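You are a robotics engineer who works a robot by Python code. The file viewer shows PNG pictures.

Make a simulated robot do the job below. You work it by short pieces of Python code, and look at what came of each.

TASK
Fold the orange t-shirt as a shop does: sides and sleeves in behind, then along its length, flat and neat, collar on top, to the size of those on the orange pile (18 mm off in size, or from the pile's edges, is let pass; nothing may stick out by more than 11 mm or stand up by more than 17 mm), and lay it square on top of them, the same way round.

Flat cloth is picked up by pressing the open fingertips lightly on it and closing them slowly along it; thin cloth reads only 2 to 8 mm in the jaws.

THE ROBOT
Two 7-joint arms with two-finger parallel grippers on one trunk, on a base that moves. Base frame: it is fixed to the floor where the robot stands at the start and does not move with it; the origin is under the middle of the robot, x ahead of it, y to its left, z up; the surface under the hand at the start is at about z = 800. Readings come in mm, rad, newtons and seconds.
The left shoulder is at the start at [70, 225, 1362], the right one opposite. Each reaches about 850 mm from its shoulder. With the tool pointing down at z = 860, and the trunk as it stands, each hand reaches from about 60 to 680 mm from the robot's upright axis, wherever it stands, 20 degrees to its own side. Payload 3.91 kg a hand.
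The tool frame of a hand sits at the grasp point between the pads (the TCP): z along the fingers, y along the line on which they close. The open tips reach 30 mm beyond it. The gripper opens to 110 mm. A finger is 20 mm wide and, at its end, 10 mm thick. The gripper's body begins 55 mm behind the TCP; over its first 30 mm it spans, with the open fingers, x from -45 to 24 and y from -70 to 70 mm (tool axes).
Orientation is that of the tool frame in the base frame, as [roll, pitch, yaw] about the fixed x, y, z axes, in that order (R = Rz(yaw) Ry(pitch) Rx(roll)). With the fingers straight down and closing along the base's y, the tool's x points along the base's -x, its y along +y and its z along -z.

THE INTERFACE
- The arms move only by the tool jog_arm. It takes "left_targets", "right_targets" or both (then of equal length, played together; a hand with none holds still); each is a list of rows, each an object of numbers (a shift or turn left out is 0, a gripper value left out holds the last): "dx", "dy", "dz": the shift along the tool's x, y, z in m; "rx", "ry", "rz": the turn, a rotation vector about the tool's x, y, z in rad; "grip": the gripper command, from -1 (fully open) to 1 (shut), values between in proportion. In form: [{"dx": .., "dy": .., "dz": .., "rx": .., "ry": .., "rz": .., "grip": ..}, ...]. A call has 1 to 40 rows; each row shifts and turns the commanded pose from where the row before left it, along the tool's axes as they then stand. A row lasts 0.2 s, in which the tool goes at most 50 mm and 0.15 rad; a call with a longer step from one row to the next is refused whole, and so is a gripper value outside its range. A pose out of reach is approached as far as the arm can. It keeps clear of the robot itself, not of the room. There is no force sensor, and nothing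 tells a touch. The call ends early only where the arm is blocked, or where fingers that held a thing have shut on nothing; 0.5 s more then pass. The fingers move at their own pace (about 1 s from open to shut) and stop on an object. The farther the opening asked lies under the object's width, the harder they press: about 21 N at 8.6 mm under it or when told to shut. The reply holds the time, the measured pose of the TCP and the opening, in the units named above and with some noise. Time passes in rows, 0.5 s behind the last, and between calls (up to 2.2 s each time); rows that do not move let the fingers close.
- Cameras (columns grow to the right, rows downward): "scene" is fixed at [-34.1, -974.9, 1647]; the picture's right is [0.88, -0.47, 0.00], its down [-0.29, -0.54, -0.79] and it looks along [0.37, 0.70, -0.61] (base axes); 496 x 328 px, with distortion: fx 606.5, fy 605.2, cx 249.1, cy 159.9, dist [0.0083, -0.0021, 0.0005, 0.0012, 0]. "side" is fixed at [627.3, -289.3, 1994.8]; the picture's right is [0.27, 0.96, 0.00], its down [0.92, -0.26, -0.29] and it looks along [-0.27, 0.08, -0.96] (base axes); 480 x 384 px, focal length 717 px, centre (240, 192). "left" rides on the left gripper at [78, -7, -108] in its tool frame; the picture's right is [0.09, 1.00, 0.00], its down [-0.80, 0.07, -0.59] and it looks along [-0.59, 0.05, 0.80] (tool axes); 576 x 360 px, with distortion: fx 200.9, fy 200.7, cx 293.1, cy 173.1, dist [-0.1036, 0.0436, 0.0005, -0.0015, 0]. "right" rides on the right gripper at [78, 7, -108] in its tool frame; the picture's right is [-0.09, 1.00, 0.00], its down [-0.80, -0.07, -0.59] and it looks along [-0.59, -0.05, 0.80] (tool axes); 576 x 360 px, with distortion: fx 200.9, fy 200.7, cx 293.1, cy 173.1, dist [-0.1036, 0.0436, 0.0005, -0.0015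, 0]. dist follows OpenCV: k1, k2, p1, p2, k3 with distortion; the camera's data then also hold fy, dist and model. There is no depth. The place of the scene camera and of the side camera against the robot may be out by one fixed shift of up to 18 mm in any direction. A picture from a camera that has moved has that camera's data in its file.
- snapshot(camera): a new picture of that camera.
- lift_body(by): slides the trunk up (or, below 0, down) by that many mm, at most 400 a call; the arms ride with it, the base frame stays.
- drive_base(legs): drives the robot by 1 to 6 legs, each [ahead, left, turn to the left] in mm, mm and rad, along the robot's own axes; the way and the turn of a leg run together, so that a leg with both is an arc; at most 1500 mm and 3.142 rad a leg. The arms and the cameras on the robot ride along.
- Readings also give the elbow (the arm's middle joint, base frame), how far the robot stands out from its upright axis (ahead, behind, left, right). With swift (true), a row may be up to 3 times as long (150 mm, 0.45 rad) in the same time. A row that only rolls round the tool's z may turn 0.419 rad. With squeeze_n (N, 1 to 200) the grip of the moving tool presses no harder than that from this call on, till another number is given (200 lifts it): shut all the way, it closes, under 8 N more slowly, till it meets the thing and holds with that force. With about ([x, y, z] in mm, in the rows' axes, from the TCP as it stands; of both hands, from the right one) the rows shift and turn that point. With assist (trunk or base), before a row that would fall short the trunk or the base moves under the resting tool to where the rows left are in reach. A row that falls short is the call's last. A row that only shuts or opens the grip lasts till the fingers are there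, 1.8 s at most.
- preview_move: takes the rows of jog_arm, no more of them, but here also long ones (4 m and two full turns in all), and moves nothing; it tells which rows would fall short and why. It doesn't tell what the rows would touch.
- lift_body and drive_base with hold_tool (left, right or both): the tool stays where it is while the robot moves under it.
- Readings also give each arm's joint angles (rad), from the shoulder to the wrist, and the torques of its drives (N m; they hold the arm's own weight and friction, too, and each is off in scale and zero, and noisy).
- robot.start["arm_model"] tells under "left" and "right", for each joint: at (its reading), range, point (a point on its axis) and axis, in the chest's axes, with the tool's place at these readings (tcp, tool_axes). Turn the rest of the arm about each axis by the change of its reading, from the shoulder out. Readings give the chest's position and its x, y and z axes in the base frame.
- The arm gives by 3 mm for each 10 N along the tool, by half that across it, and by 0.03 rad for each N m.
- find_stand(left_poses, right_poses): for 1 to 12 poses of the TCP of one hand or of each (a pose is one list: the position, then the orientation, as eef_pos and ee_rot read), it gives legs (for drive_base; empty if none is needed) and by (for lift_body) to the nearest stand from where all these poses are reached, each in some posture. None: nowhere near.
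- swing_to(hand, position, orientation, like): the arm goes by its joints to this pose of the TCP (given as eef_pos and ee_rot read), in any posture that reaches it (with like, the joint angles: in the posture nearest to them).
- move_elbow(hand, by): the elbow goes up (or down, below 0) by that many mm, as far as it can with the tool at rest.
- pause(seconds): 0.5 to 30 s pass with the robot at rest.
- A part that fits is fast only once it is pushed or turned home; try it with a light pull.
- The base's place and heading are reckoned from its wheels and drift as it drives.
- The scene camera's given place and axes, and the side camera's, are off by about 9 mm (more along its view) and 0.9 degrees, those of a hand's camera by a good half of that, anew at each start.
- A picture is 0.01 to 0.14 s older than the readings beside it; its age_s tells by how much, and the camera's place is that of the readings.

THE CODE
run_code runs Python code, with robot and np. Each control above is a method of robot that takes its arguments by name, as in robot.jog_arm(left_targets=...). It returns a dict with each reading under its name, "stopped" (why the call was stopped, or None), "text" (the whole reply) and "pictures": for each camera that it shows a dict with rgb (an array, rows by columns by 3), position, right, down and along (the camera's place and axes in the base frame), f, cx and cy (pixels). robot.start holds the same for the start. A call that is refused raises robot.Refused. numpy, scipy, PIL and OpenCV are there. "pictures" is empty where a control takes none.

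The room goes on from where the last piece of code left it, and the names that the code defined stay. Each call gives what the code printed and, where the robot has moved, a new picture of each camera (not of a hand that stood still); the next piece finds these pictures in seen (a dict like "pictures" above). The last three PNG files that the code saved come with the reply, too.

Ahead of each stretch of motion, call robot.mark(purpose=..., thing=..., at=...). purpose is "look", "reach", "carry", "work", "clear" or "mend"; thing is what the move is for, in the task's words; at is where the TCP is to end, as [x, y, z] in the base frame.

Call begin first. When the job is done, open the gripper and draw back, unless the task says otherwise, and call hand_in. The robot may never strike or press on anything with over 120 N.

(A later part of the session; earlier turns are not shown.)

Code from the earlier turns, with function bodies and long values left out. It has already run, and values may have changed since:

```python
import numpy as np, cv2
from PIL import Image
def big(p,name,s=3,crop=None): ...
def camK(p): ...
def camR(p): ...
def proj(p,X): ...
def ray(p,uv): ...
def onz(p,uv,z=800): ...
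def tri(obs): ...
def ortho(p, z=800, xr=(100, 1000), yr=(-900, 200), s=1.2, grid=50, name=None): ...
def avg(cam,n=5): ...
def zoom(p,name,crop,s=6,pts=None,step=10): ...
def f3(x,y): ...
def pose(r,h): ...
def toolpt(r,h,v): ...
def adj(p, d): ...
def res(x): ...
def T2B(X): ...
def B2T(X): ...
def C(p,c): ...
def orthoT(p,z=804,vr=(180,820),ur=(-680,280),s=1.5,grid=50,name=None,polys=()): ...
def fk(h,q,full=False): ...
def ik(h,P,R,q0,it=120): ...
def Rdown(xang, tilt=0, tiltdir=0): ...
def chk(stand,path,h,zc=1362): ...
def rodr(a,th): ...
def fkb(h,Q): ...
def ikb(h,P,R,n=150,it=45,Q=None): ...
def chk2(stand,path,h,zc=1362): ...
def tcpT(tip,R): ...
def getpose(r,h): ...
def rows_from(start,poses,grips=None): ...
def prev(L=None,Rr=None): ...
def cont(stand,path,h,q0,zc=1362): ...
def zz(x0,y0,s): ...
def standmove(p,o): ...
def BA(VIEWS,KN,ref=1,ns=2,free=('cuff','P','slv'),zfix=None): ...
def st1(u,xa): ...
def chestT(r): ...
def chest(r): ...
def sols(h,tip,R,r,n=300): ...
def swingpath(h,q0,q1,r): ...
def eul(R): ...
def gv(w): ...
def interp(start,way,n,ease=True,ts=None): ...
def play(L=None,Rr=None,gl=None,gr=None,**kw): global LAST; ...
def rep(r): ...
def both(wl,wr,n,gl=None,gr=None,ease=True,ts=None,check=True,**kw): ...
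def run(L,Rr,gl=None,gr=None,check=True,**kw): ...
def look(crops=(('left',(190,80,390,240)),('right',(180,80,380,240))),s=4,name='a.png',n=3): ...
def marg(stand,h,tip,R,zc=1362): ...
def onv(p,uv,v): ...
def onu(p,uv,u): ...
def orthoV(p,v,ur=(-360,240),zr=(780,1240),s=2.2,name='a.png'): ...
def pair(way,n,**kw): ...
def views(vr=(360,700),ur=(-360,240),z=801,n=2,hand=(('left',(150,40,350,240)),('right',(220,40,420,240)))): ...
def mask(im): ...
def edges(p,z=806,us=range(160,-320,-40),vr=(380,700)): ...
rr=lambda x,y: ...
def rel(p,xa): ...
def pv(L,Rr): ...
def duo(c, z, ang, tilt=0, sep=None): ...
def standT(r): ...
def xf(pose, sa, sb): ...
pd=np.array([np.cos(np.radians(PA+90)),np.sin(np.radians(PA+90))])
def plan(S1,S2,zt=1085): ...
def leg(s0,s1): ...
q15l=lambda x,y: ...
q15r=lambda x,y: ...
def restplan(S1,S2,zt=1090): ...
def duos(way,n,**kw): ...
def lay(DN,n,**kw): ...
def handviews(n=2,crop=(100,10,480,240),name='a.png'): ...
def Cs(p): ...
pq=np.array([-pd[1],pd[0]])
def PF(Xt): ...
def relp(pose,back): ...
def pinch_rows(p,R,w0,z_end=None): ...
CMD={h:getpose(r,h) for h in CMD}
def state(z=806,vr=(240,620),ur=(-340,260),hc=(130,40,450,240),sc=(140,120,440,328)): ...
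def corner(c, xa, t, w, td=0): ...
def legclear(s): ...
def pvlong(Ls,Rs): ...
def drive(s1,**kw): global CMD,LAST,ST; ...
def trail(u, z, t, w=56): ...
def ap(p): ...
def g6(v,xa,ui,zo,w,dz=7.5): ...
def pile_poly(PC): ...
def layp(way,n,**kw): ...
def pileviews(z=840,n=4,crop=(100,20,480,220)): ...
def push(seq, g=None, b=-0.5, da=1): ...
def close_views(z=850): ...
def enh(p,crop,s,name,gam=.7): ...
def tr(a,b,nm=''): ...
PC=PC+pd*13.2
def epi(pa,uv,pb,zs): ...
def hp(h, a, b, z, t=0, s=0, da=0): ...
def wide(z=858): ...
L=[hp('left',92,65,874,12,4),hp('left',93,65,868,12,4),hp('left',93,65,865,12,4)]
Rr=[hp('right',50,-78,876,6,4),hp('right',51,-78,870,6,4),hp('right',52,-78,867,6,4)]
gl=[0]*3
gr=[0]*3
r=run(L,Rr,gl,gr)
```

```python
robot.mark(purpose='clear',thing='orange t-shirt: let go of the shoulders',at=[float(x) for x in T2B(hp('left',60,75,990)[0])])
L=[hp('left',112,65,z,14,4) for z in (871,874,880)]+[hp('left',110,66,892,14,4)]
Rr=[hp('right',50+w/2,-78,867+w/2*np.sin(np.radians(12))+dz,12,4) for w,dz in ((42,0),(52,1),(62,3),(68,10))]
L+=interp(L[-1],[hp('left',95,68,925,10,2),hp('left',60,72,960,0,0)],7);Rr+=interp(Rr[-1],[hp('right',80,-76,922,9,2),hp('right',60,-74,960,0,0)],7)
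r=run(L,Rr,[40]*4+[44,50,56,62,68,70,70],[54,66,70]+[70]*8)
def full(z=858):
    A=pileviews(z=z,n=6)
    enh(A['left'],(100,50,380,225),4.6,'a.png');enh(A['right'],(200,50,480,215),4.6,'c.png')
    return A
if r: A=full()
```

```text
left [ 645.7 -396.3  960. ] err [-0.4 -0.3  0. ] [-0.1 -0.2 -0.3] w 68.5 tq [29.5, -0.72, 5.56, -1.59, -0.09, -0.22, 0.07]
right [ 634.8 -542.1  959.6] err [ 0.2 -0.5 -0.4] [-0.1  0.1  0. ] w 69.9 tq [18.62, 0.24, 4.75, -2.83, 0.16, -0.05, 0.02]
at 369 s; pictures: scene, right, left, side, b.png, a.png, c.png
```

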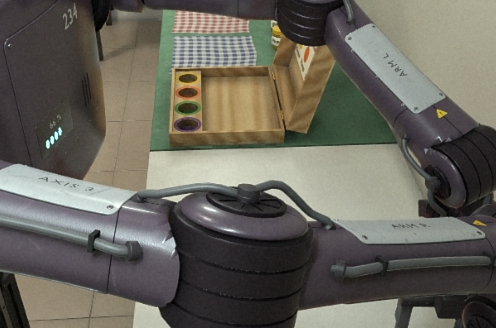

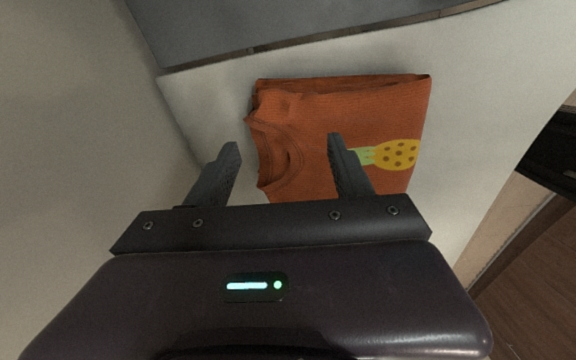

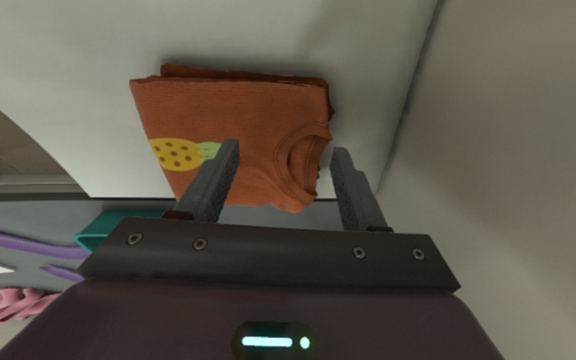

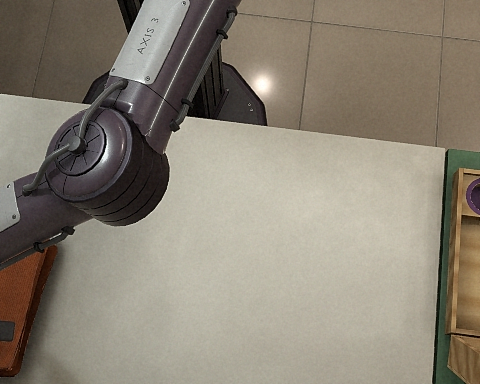

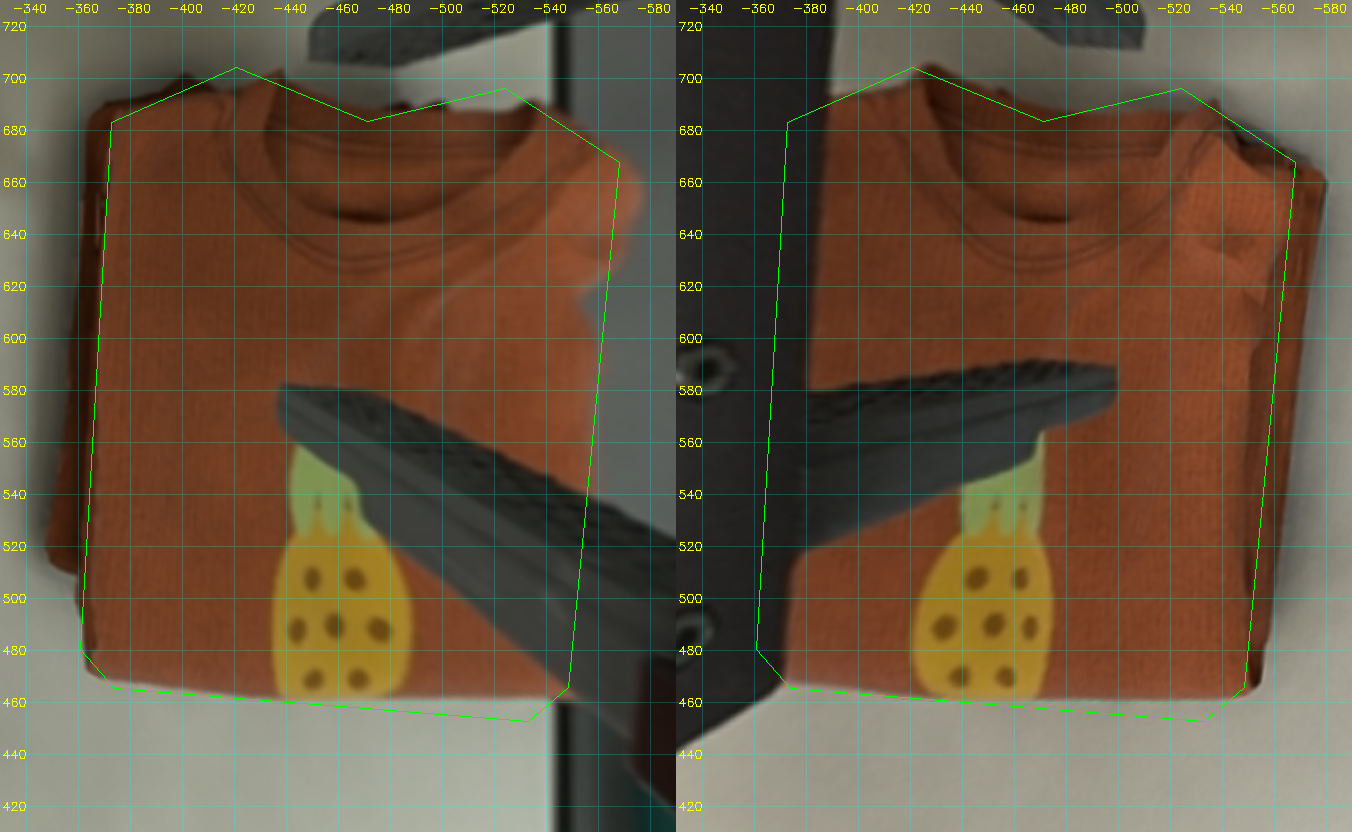

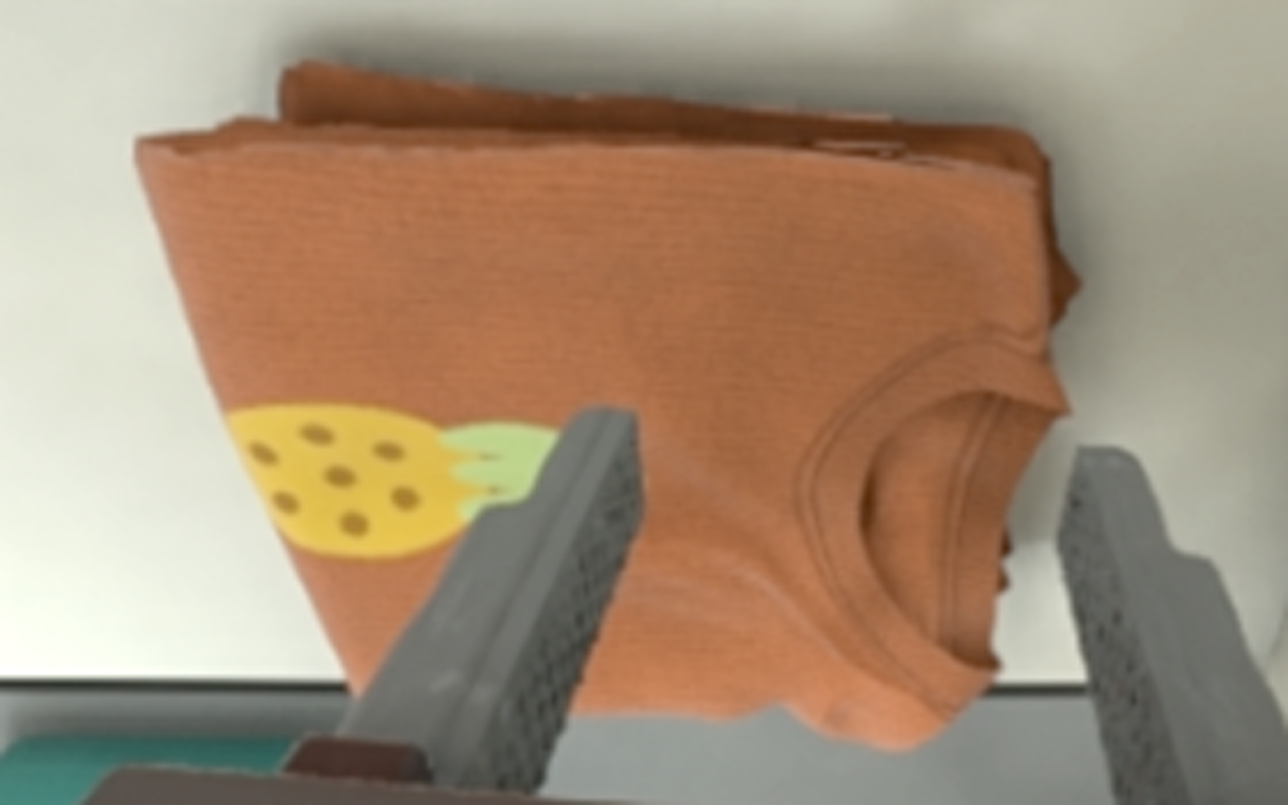

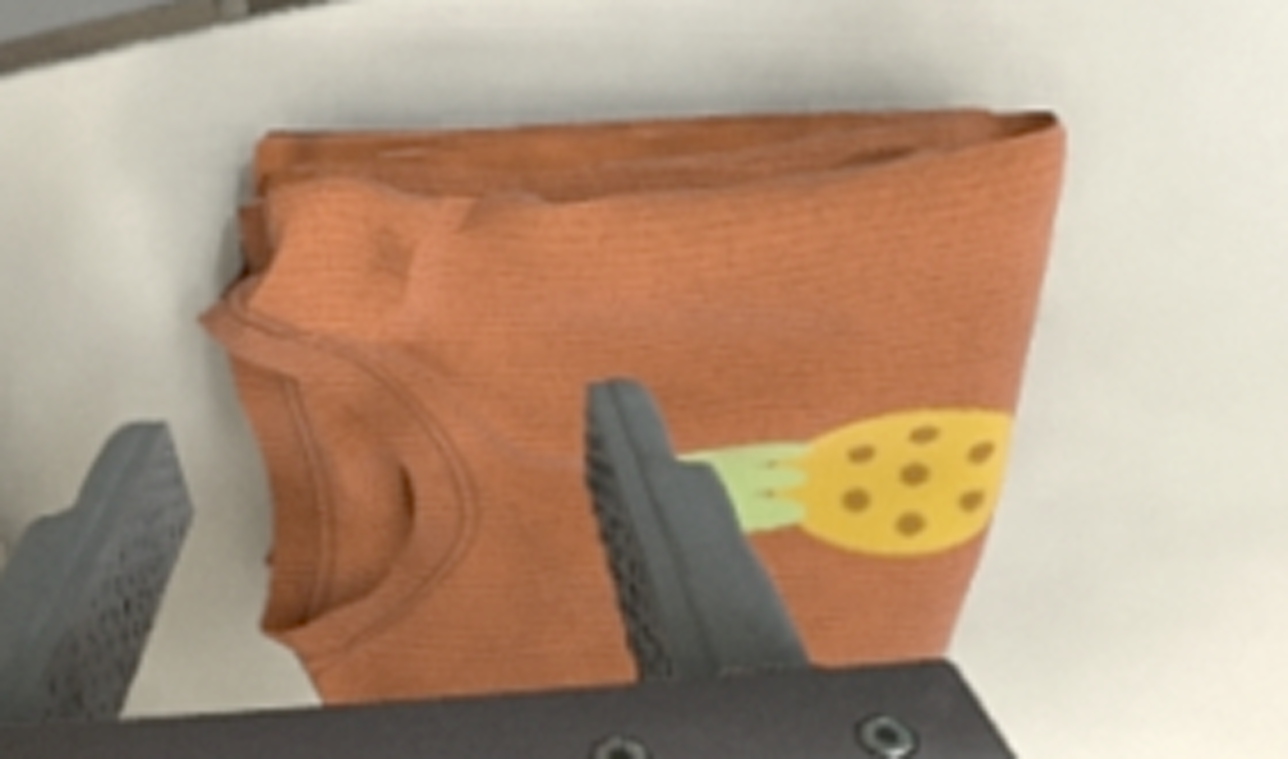

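```python
Lc=C(A['left'],'left');Rc=C(A['right'],'right')
zL=zz(100,50,4.6);zR=zz(200,50,4.6)
for nm,a,b in [('dot 1L',(388,451),(855,499)),('dot 1R',(404,497),(860,454)),('dot 2L',(316,433),(909,523)),('dot 2C',(339,476),(914,473)),('dot 2R',(353,523),(924,434)),('dot 3L',(262,453),(971,499)),('dot 3R',(285,502),(981,452)),
 ('leaf gap L',(486,456),(768,493)),('leaf gap R',(492,490),(772,464)),('neck front',(862,512),(413,490)),('tip L',(1071,411),(261,629)),('tip R',(1000,665),(198,319)),('back seam L end',(995,397),(318,617)),('back seam R end',(942,648),(292,378)),('outer seam bottom',(797,490),(478,505))]:
    tr(a,b,nm)
for nm,p,zf,q,zs_ in [('L fold corner',Lc,zL,(136,143),(840,850)),('L sh corner',Lc,zL,(1036,180),(845,855,865)),('R fold corner',Rc,zR,(1062,122),(840,850)),('R sh corner',Rc,zR,(270,195),(855,865,875)),('R hem corner',Rc,zR,(238,207),(838,848)),('R sh silhouette from L',Lc,zL,(895,752),(865,870,875,880,885)),('R dip from L',Lc,zL,(780,705),(855,860,865)),('R edge from L',Lc,zL,(600,713),(855,860,865)),('R bulge from R',Rc,zR,(330,260),(870,880))]:
    print(nm,[PF(B2T(onz(p,zf(*q)[None],z)))[0].tolist() for z in zs_])
```

```text
dot 1L [-72.4   9.2 861.1] [[0.0, -0.0], [0.0, 0.0]]
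dot 1R [-71.4  -6.7 860.8] [[0.1, -0.0], [0.0, 0.0]]
dot 2L [-89.1  16.6 865.8] [[0.0, -0.0], [0.0, 0.0]]
dot 2C [-88.6   0.4 862.5] [[-0.1, 0.0], [-0.1, -0.0]]
dot 2R [-87.3 -14.5 865. ] [[-0.2, 0.0], [-0.2, -0.0]]
dot 3L [-106.9    9.1  866.1] [[-0.1, 0.0], [-0.1, -0.0]]
dot 3R [-105.6   -7.6  866.1] [[-0.3, 0.1], [-0.2, -0.1]]
leaf gap L [-45.7   7.  857.2] [[-0.1, 0.0], [-0.1, -0.0]]
leaf gap R [-45.4  -4.  858.2] [[-0.1, 0.0], [-0.1, -0.0]]
neck front [ 64.5  -4.1 856.9] [[-0.3, -0.0], [-0.3, 0.0]]
tip L [118.8  38.9 865.6] [[0.2, 0.1], [0.2, -0.0]]
tip R [116.8 -64.3 855.7] [[0.3, 0.1], [0.4, -0.1]]
back seam L end [ 99.3  39.  861.3] [[0.9, 0.2], [0.7, -0.1]]
back seam R end [ 93.2 -48.5 866. ] [[-0.4, -0.1], [-0.5, 0.1]]
outer seam bottom [ 45.    2.6 857.8] [[-0.2, -0.0], [-0.2, 0.0]]
L fold corner [[-130.0, 85.2, 840.0], [-122.4, 87.8, 850.0]]
L sh corner [[102.4, 92.9, 845.0], [100.6, 95.3, 855.0], [98.8, 97.7, 865.0]]
R fold corner [[-120.8, -93.4, 840.0], [-114.4, -95.6, 850.0]]
R sh corner [[91.4, -94.9, 855.0], [89.5, -97.2, 865.0], [87.7, -99.5, 875.0]]
R hem corner [[104.0, -88.8, 838.0], [101.8, -91.1, 848.0]]
R sh silhouette from L [[83.2, -100.9, 865.0], [82.7, -95.2, 870.0], [82.1, -89.6, 875.0], [81.6, -83.9, 880.0], [81.1, -78.3, 885.0]]
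R dip from L [[41.1, -90.5, 855.0], [41.5, -85.3, 860.0], [41.9, -80.2, 865.0]]
R edge from L [[-24.2, -100.5, 855.0], [-22.4, -95.1, 860.0], [-20.6, -89.7, 865.0]]
R bulge from R [[76.6, -81.0, 870.0], [75.3, -84.1, 880.0]]
at 369 s; pictures: none, as the robot has not moved
```

```python
from scipy.ndimage import gaussian_filter,uniform_filter
def avgf(cam,n=10):
    ims=[]
    for i in range(n):
        p=robot.snapshot(camera=cam)['pictures'][cam];ims.append(p['rgb'].astype(np.float32))
    q=dict(p);q['f32']=np.mean(ims,0);q['rgb']=np.clip(q['f32']+.5,0,255).astype(np.uint8);return q
def pgrid(z,ar=(-140,140),br=(-115,115),s=1.5):
    a=ar[1]-np.arange(int((ar[1]-ar[0])*s))/s;b=br[1]-np.arange(int((br[1]-br[0])*s))/s
    Bq,Aq=np.meshgrid(b,a);P=PC+Aq[...,None]*pd+Bq[...,None]*pq
    return T2B(np.c_[P.reshape(-1,2),np.full(Aq.size,z)]),Aq.shape
def warp(p,img,z,**k):
    X,sh=pgrid(z,**k);uv=proj(p,X).astype(np.float32)
    return cv2.remap(img,uv[:,0].reshape(sh),uv[:,1].reshape(sh),cv2.INTER_CUBIC)
def sweep(P1,P2,zs=np.arange(836,890,1.),win=7):
    g=[np.log(p['f32'].sum(2)+10) for p in (P1,P2)];sc=[]
    for z in zs:
        w=[warp(p,x,z) for p,x in zip((P1,P2),g)];w=[gaussian_filter(x,1.2)-gaussian_filter(x,4) for x in w]
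        sc.append(gaussian_filter(w[0]*w[1],win)/np.sqrt(gaussian_filter(w[0]**2,win)*gaussian_filter(w[1]**2,win)+1e-12))
    sc=np.array(sc);return zs[sc.argmax(0)],sc.max(0)
Q={c:avgf(c,12) for c in ('left','right')};P1=C(Q['left'],'left');P2=C(Q['right'],'right');P1['f32']=Q['left']['f32'];P2['f32']=Q['right']['f32']
Z,S_=sweep(P1,P2)
col=cv2.applyColorMap(np.clip((Z-840)/45*255,0,255).astype(np.uint8),cv2.COLORMAP_JET)[...,::-1].copy();col[S_<.45]=0
Image.fromarray(cv2.resize(np.hstack([col,warp(P2,P2['rgb'],860)]),None,fx=2,fy=2)).save('a.png')
enh(Q['right'],(235,70,320,150),13,'b.png');enh(Q['left'],(245,150,335,222),13,'c.png')
```

```text
at 369 s; pictures: a.png, b.png, c.png
```

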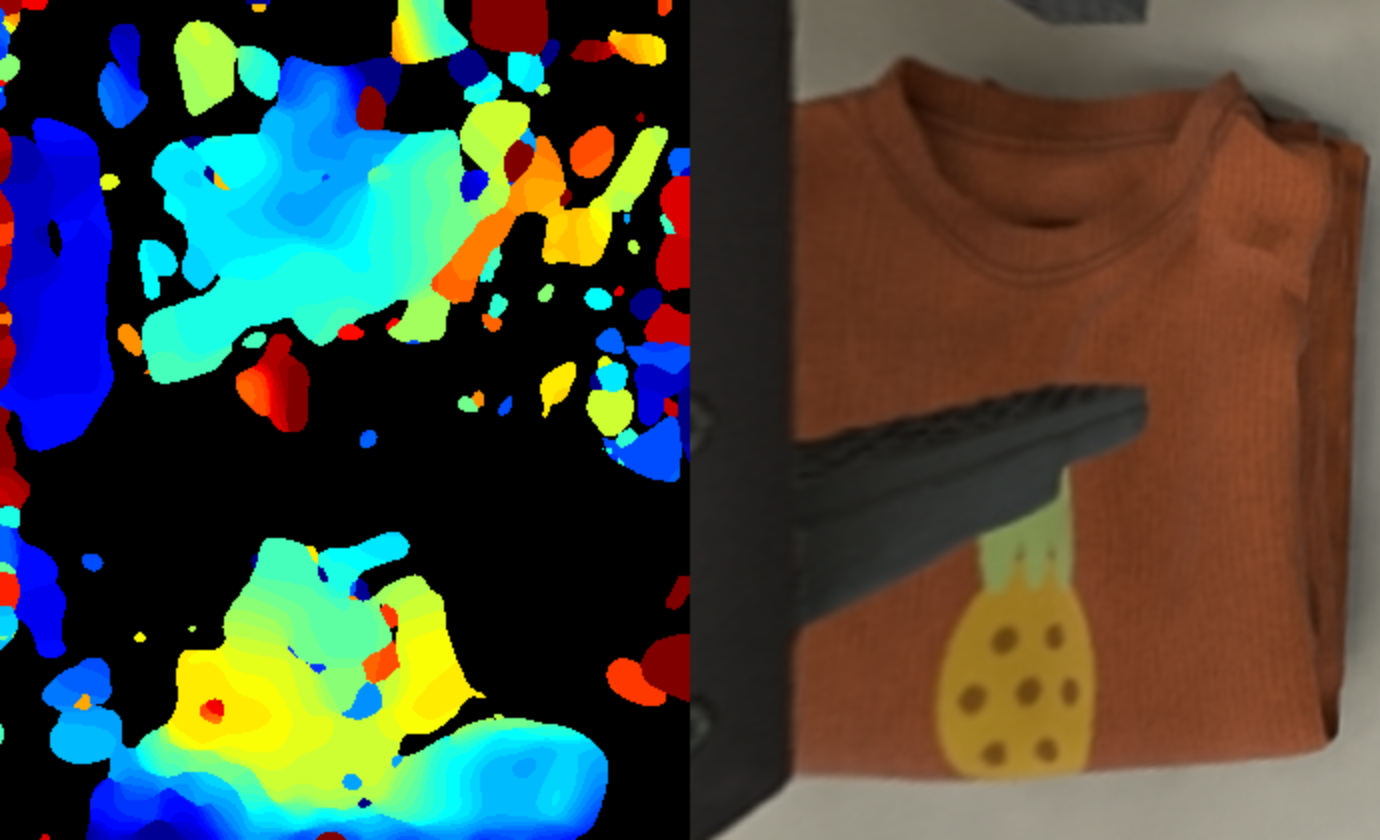

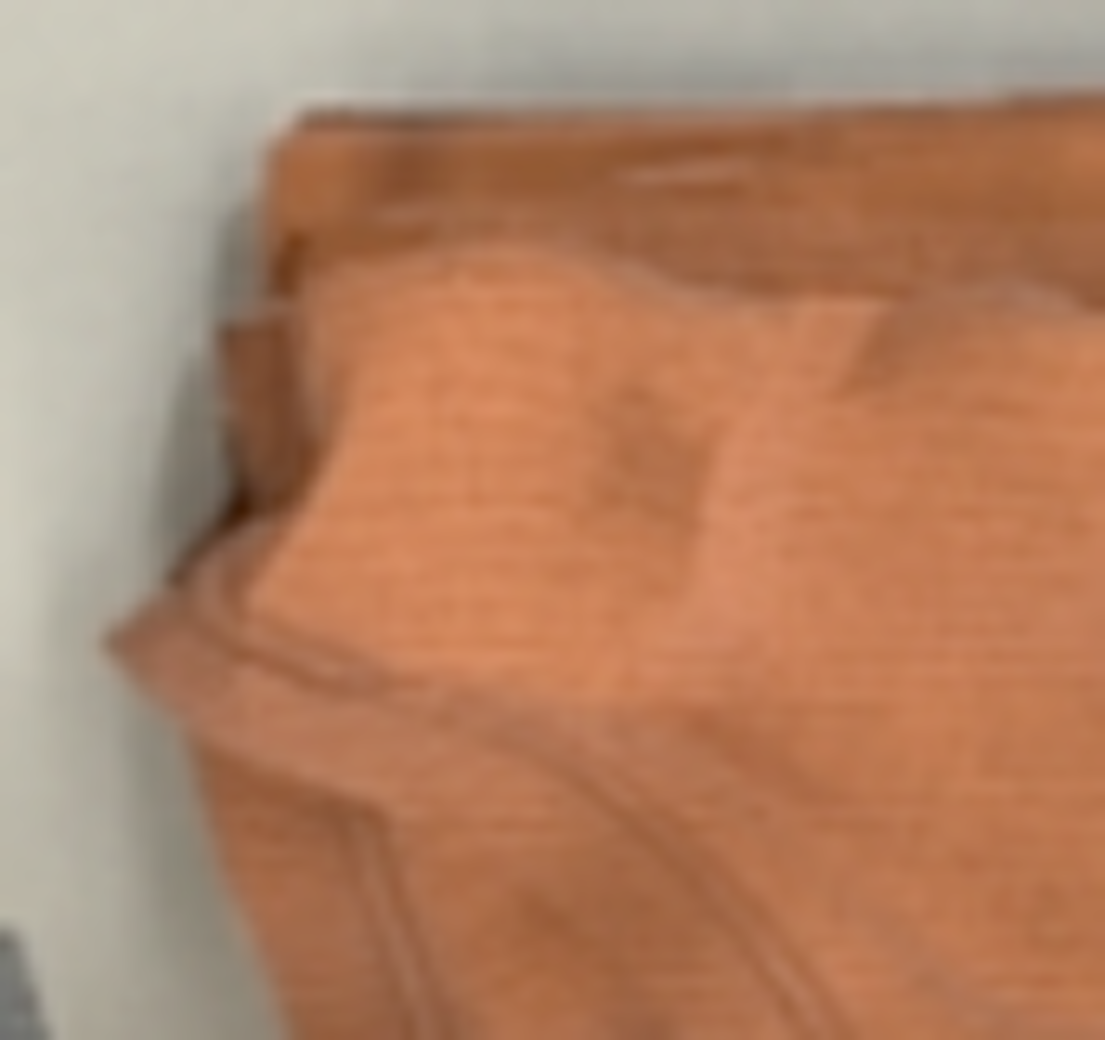

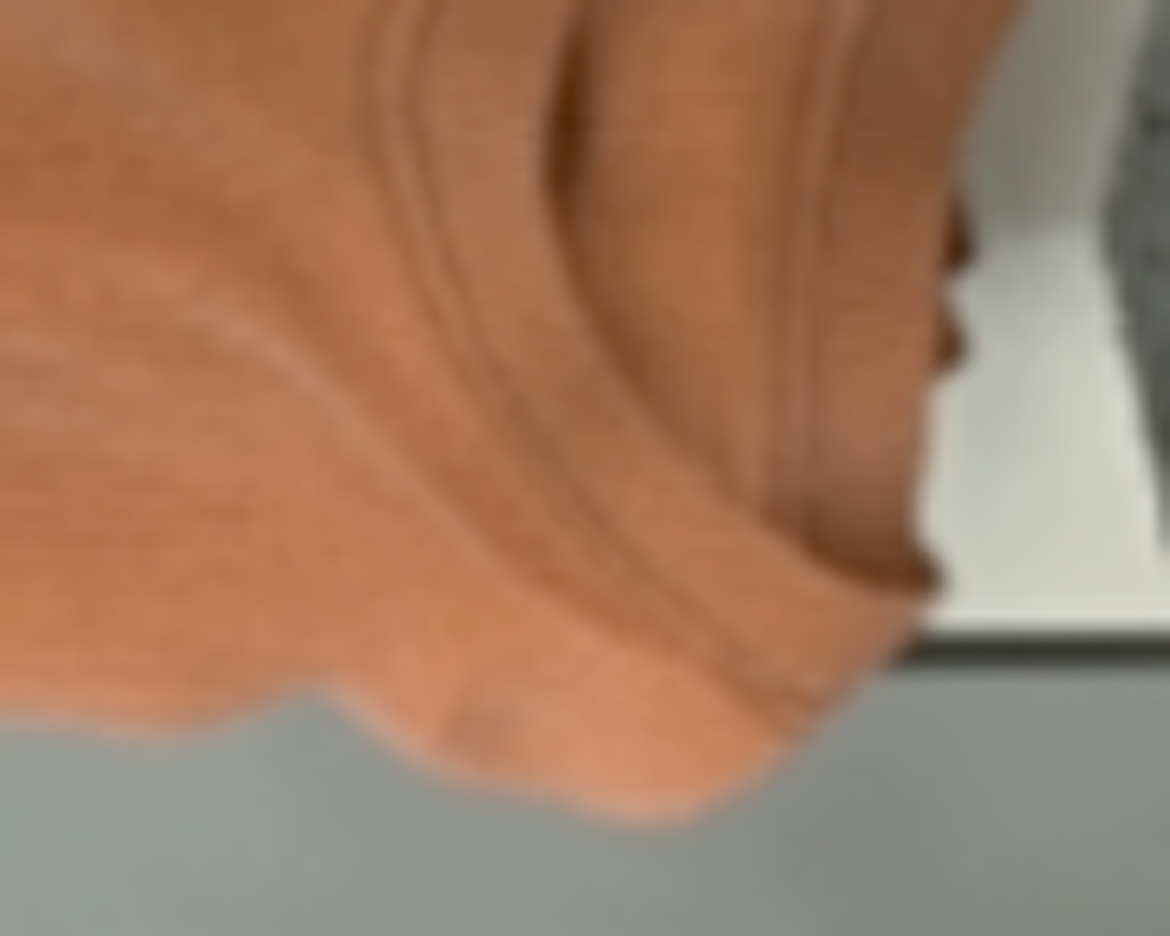

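```python
robot.mark(purpose='work',thing='orange t-shirt: free the puffed right shoulder so it lies flat',at=[float(x) for x in T2B(hp('right',80,-80,892)[0])])
def rp(an,z,w,t=7,b=-80,s=0):
    t_=np.radians(t);return hp('right',an+np.cos(t_)*w/2,b,z+np.sin(t_)*w/2,t,s)
Rr=interp(CMD['right'],[rp(60,905,40,6),rp(61,880,40),rp(61,860,40)],9)
r=run(None,Rr,None,[60,52,46,42,40,40,40,40,40])
if r:
    A={c:avg(c,4) for c in ('left','right')}
    enh(A['right'],(200,85,400,210),6,'a.png');enh(A['left'],(200,110,380,232),6,'b.png')
```

```text
left [ 645.7 -396.3  960. ] err [-0.4 -0.3  0. ] [-0.1 -0.2 -0.3] w 68.5 tq [30.1, -0.62, 5.69, -1.4, -0.07, -0.16, 0.11]
right [ 655.6 -548.7  862.5] err [0.6 0.4 0.1] [ 0.1  0.1 -0. ] w 39.2 tq [18.44, -0.23, 2.86, -3.01, 0.2, -0.14, 0.05]
at 372 s; pictures: scene, right, side, a.png, b.png
```

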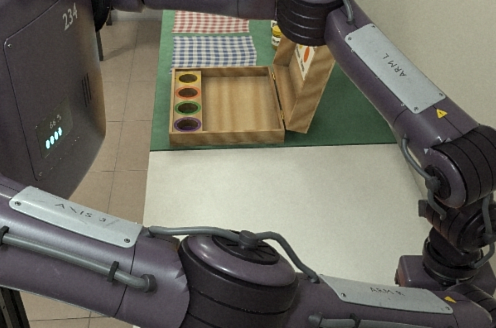

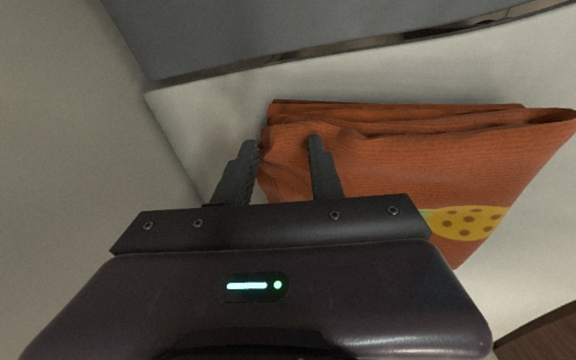

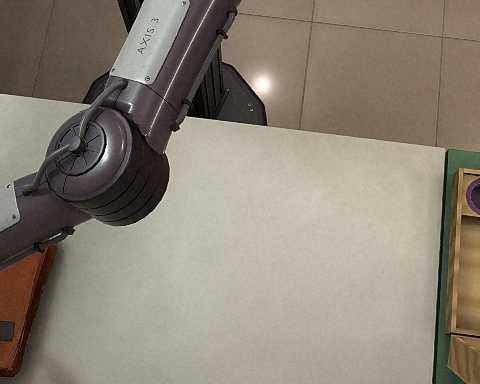

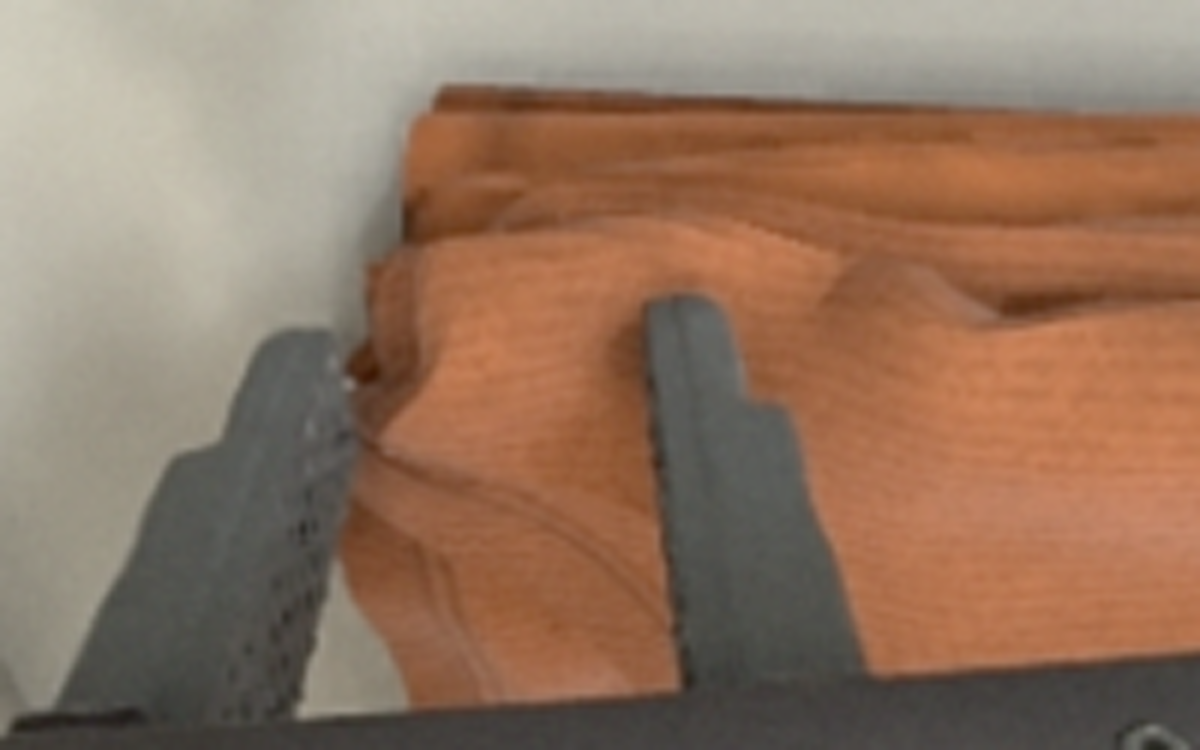

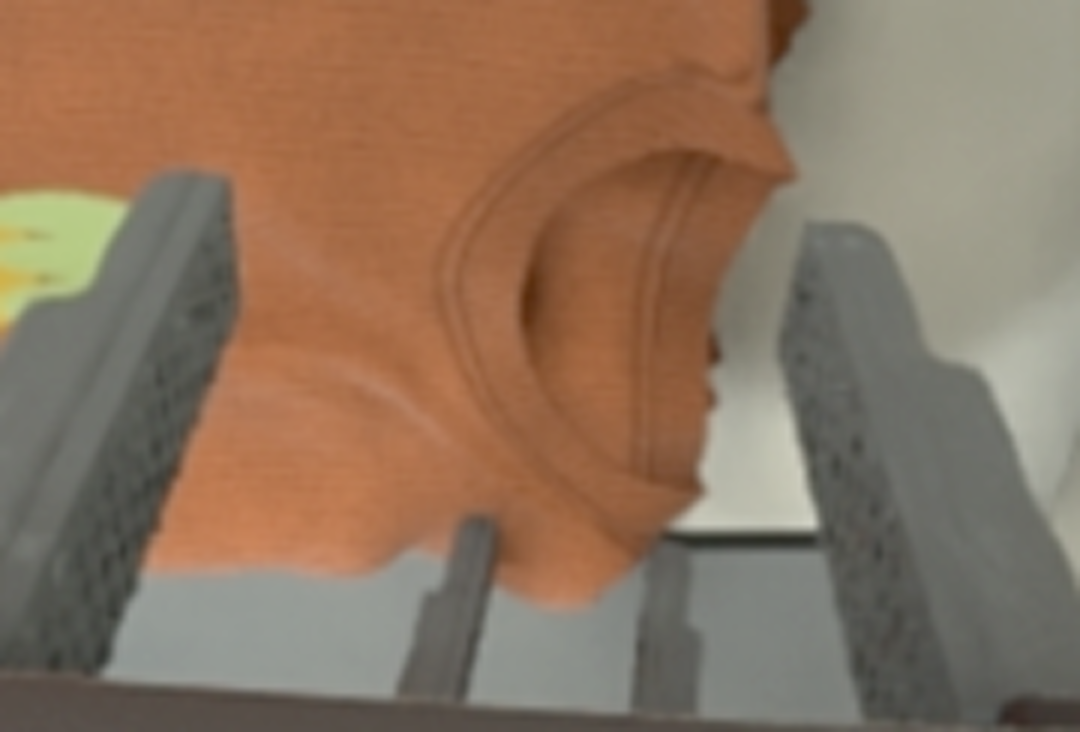

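```python
import inspect
print(CMD)
full()
```

```text
{'left': (array([ 646.12340372, -395.96515778,  960.        ]), array([[ 0.0784591 ,  0.99691733, -0.        ],
       [ 0.99691733, -0.0784591 , -0.        ],
       [-0.        , -0.        , -1.        ]])), 'right': (array([ 654.98426777, -549.13253707,  862.43738687]), array([[-0.0784591 , -0.98948646,  0.12149366],
       [-0.99691733,  0.07787427, -0.00956176],
       [ 0.        , -0.12186934, -0.99254615]]))}
at 372 s; pictures: b.png, a.png, c.png
```

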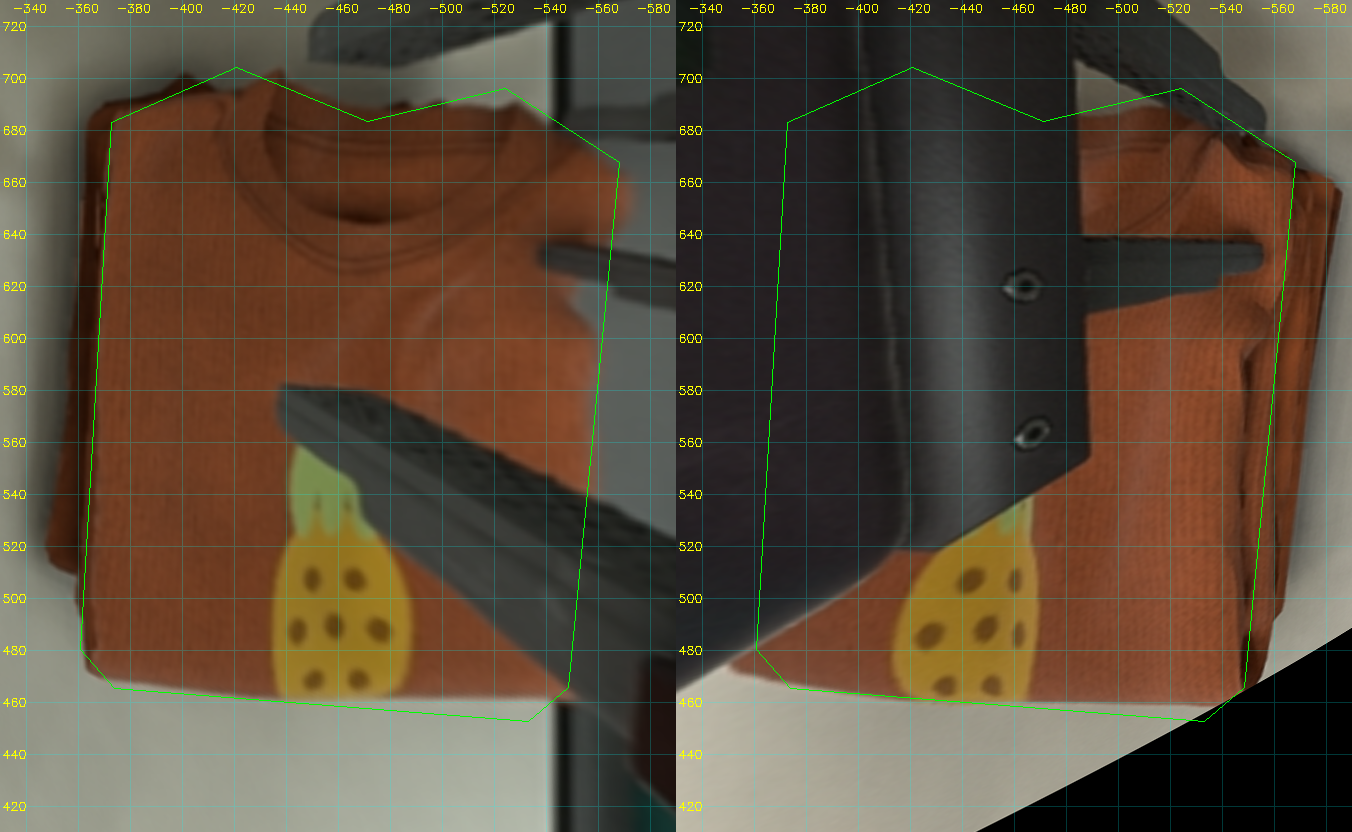

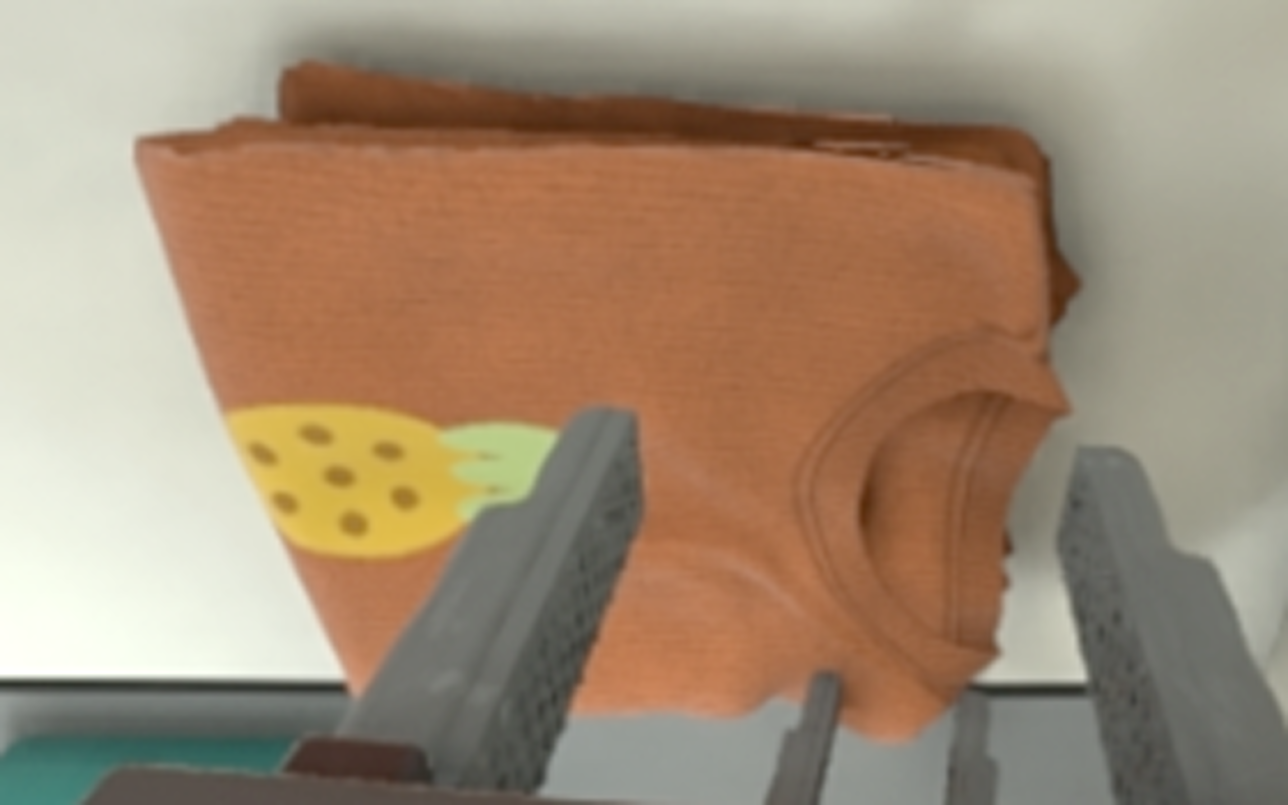

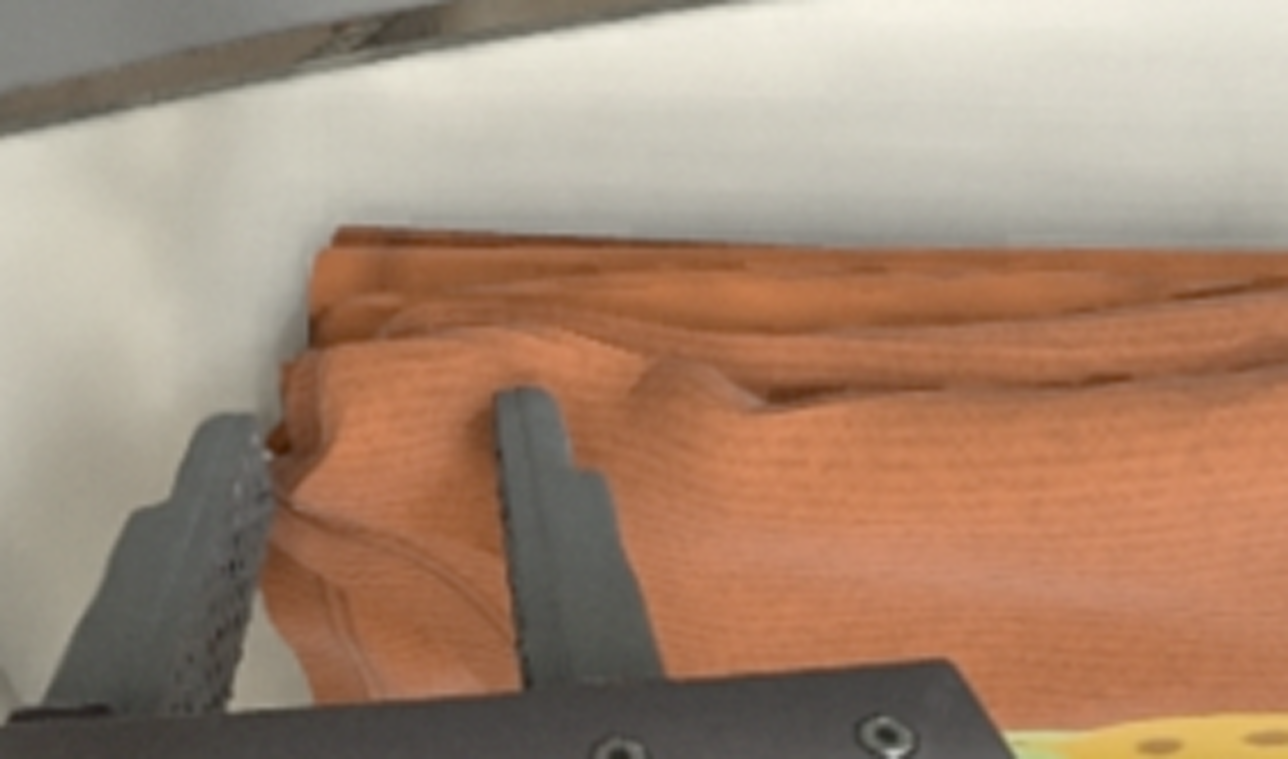

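```python
robot.mark(purpose="mend",thing="orange t-shirt, right shoulder",at=list(map(float,T2B(rp(61,875,7)[0]))))
ws=[36,32,28,24,20,16,12,7,7,7]
Rr=[rp(61,860,w) for w in ws]+[rp(61+da,860+dz,7) for da,dz in ((.5,3),(1.5,7),(3,11),(4,14))]
r=run(None,Rr,None,ws+[7]*4)
A=full()
```

```text
left [ 645.7 -396.3  960. ] err [-0.4 -0.3  0. ] [-0.1 -0.2 -0.3] w 68.5 tq [29.65, -0.33, 5.91, -1.56, -0.1, -0.15, 0.11]
right [ 642.2 -548.2  874.5] err [-0.5  0.   0.1] [ 0.1  0.  -0. ] w 7.8 tq [18.24, -0.4, 4.1, -2.87, 0.23, -0.15, 0.02]
at 376 s; pictures: scene, right, side, b.png, a.png, c.png
```

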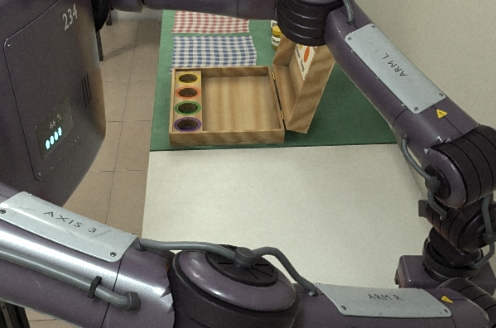

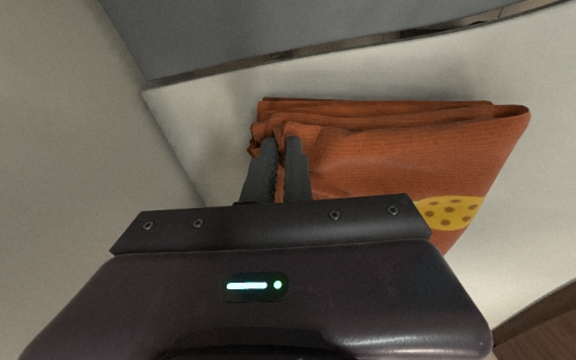

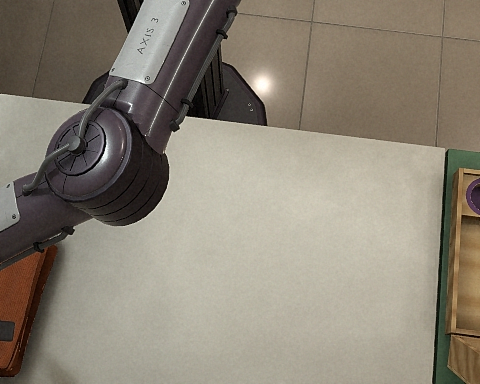

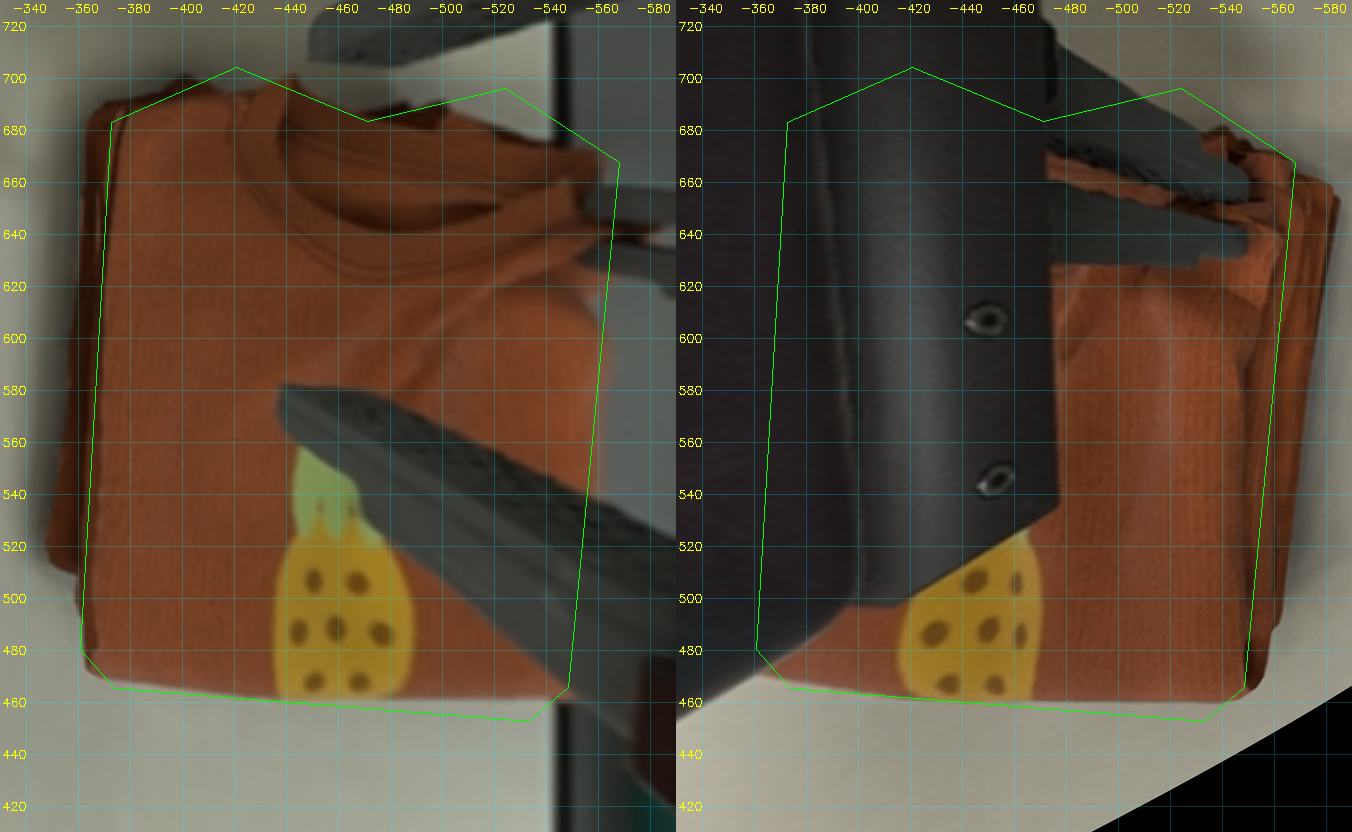

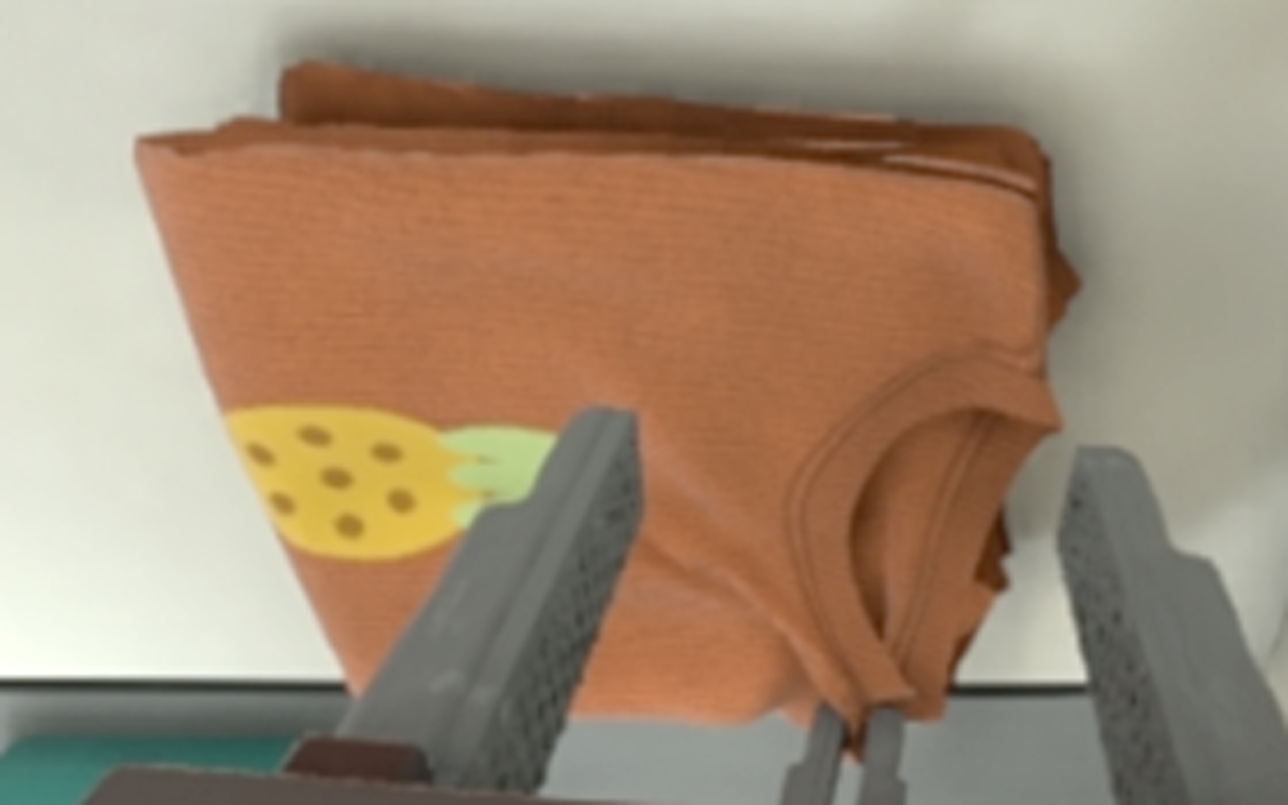

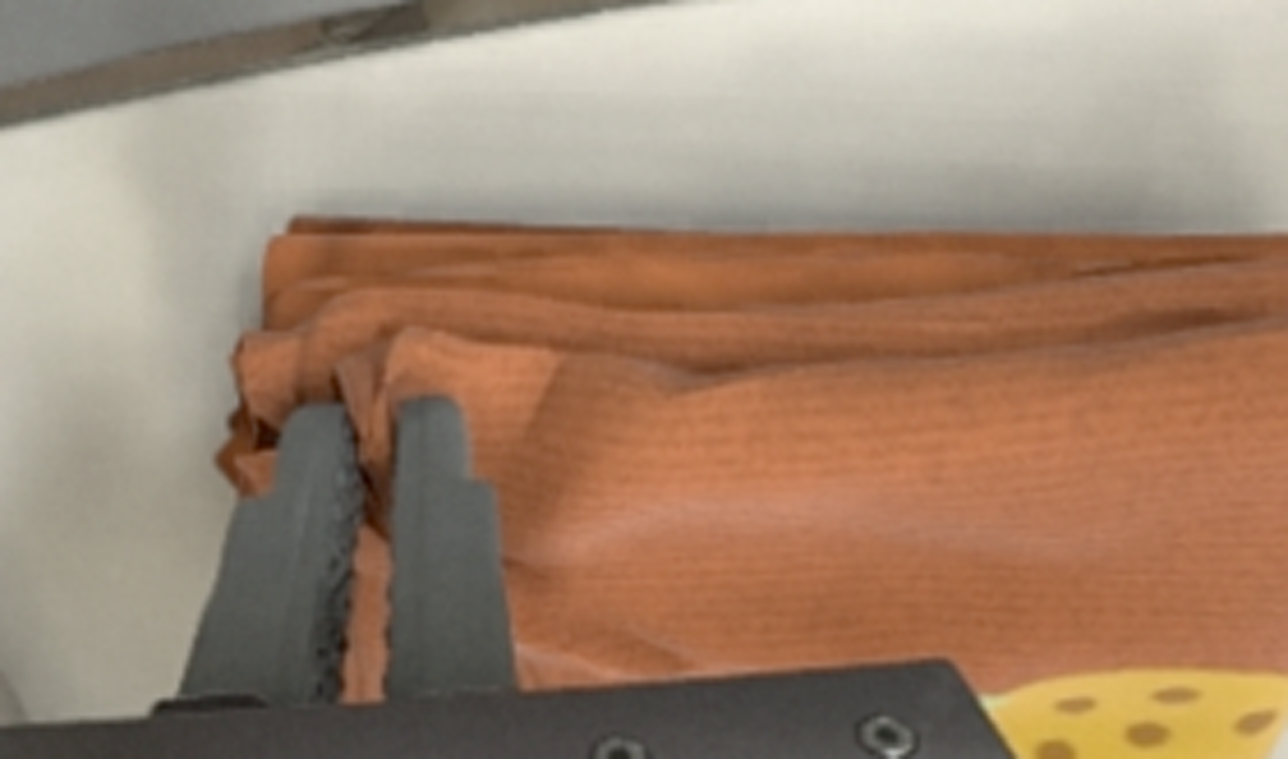

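```python
ws=[7,12,18,25,32,39,46,52,52]
an=[66.5,68,69,70,70.5,71,71,71,71]
ts_=[7.5,8,9,10.5,12,13.5,15,16,16]
zs=[875.5,876.5,877,877,877,877,877,877,877]
Rr=[rp(a,z,w,t) for a,z,w,t in zip(an,zs,ws,ts_)]
r=run(None,Rr,None,ws)
A=full()
```

```text
left [ 645.7 -396.4  960. ] err [-0.4 -0.4  0. ] [-0.1 -0.2 -0.3] w 68.5 tq [29.9, -1.0, 5.68, -1.6, -0.09, -0.16, 0.05]
right [ 670.6 -550.2  884.5] err [0.5 0.1 0.3] [ 0.3 -0.   0. ] w 51.8 tq [17.93, -0.84, 5.28, -2.26, 0.5, -0.1, -0.01]
at 378 s; pictures: scene, right, side, b.png, a.png, c.png
```

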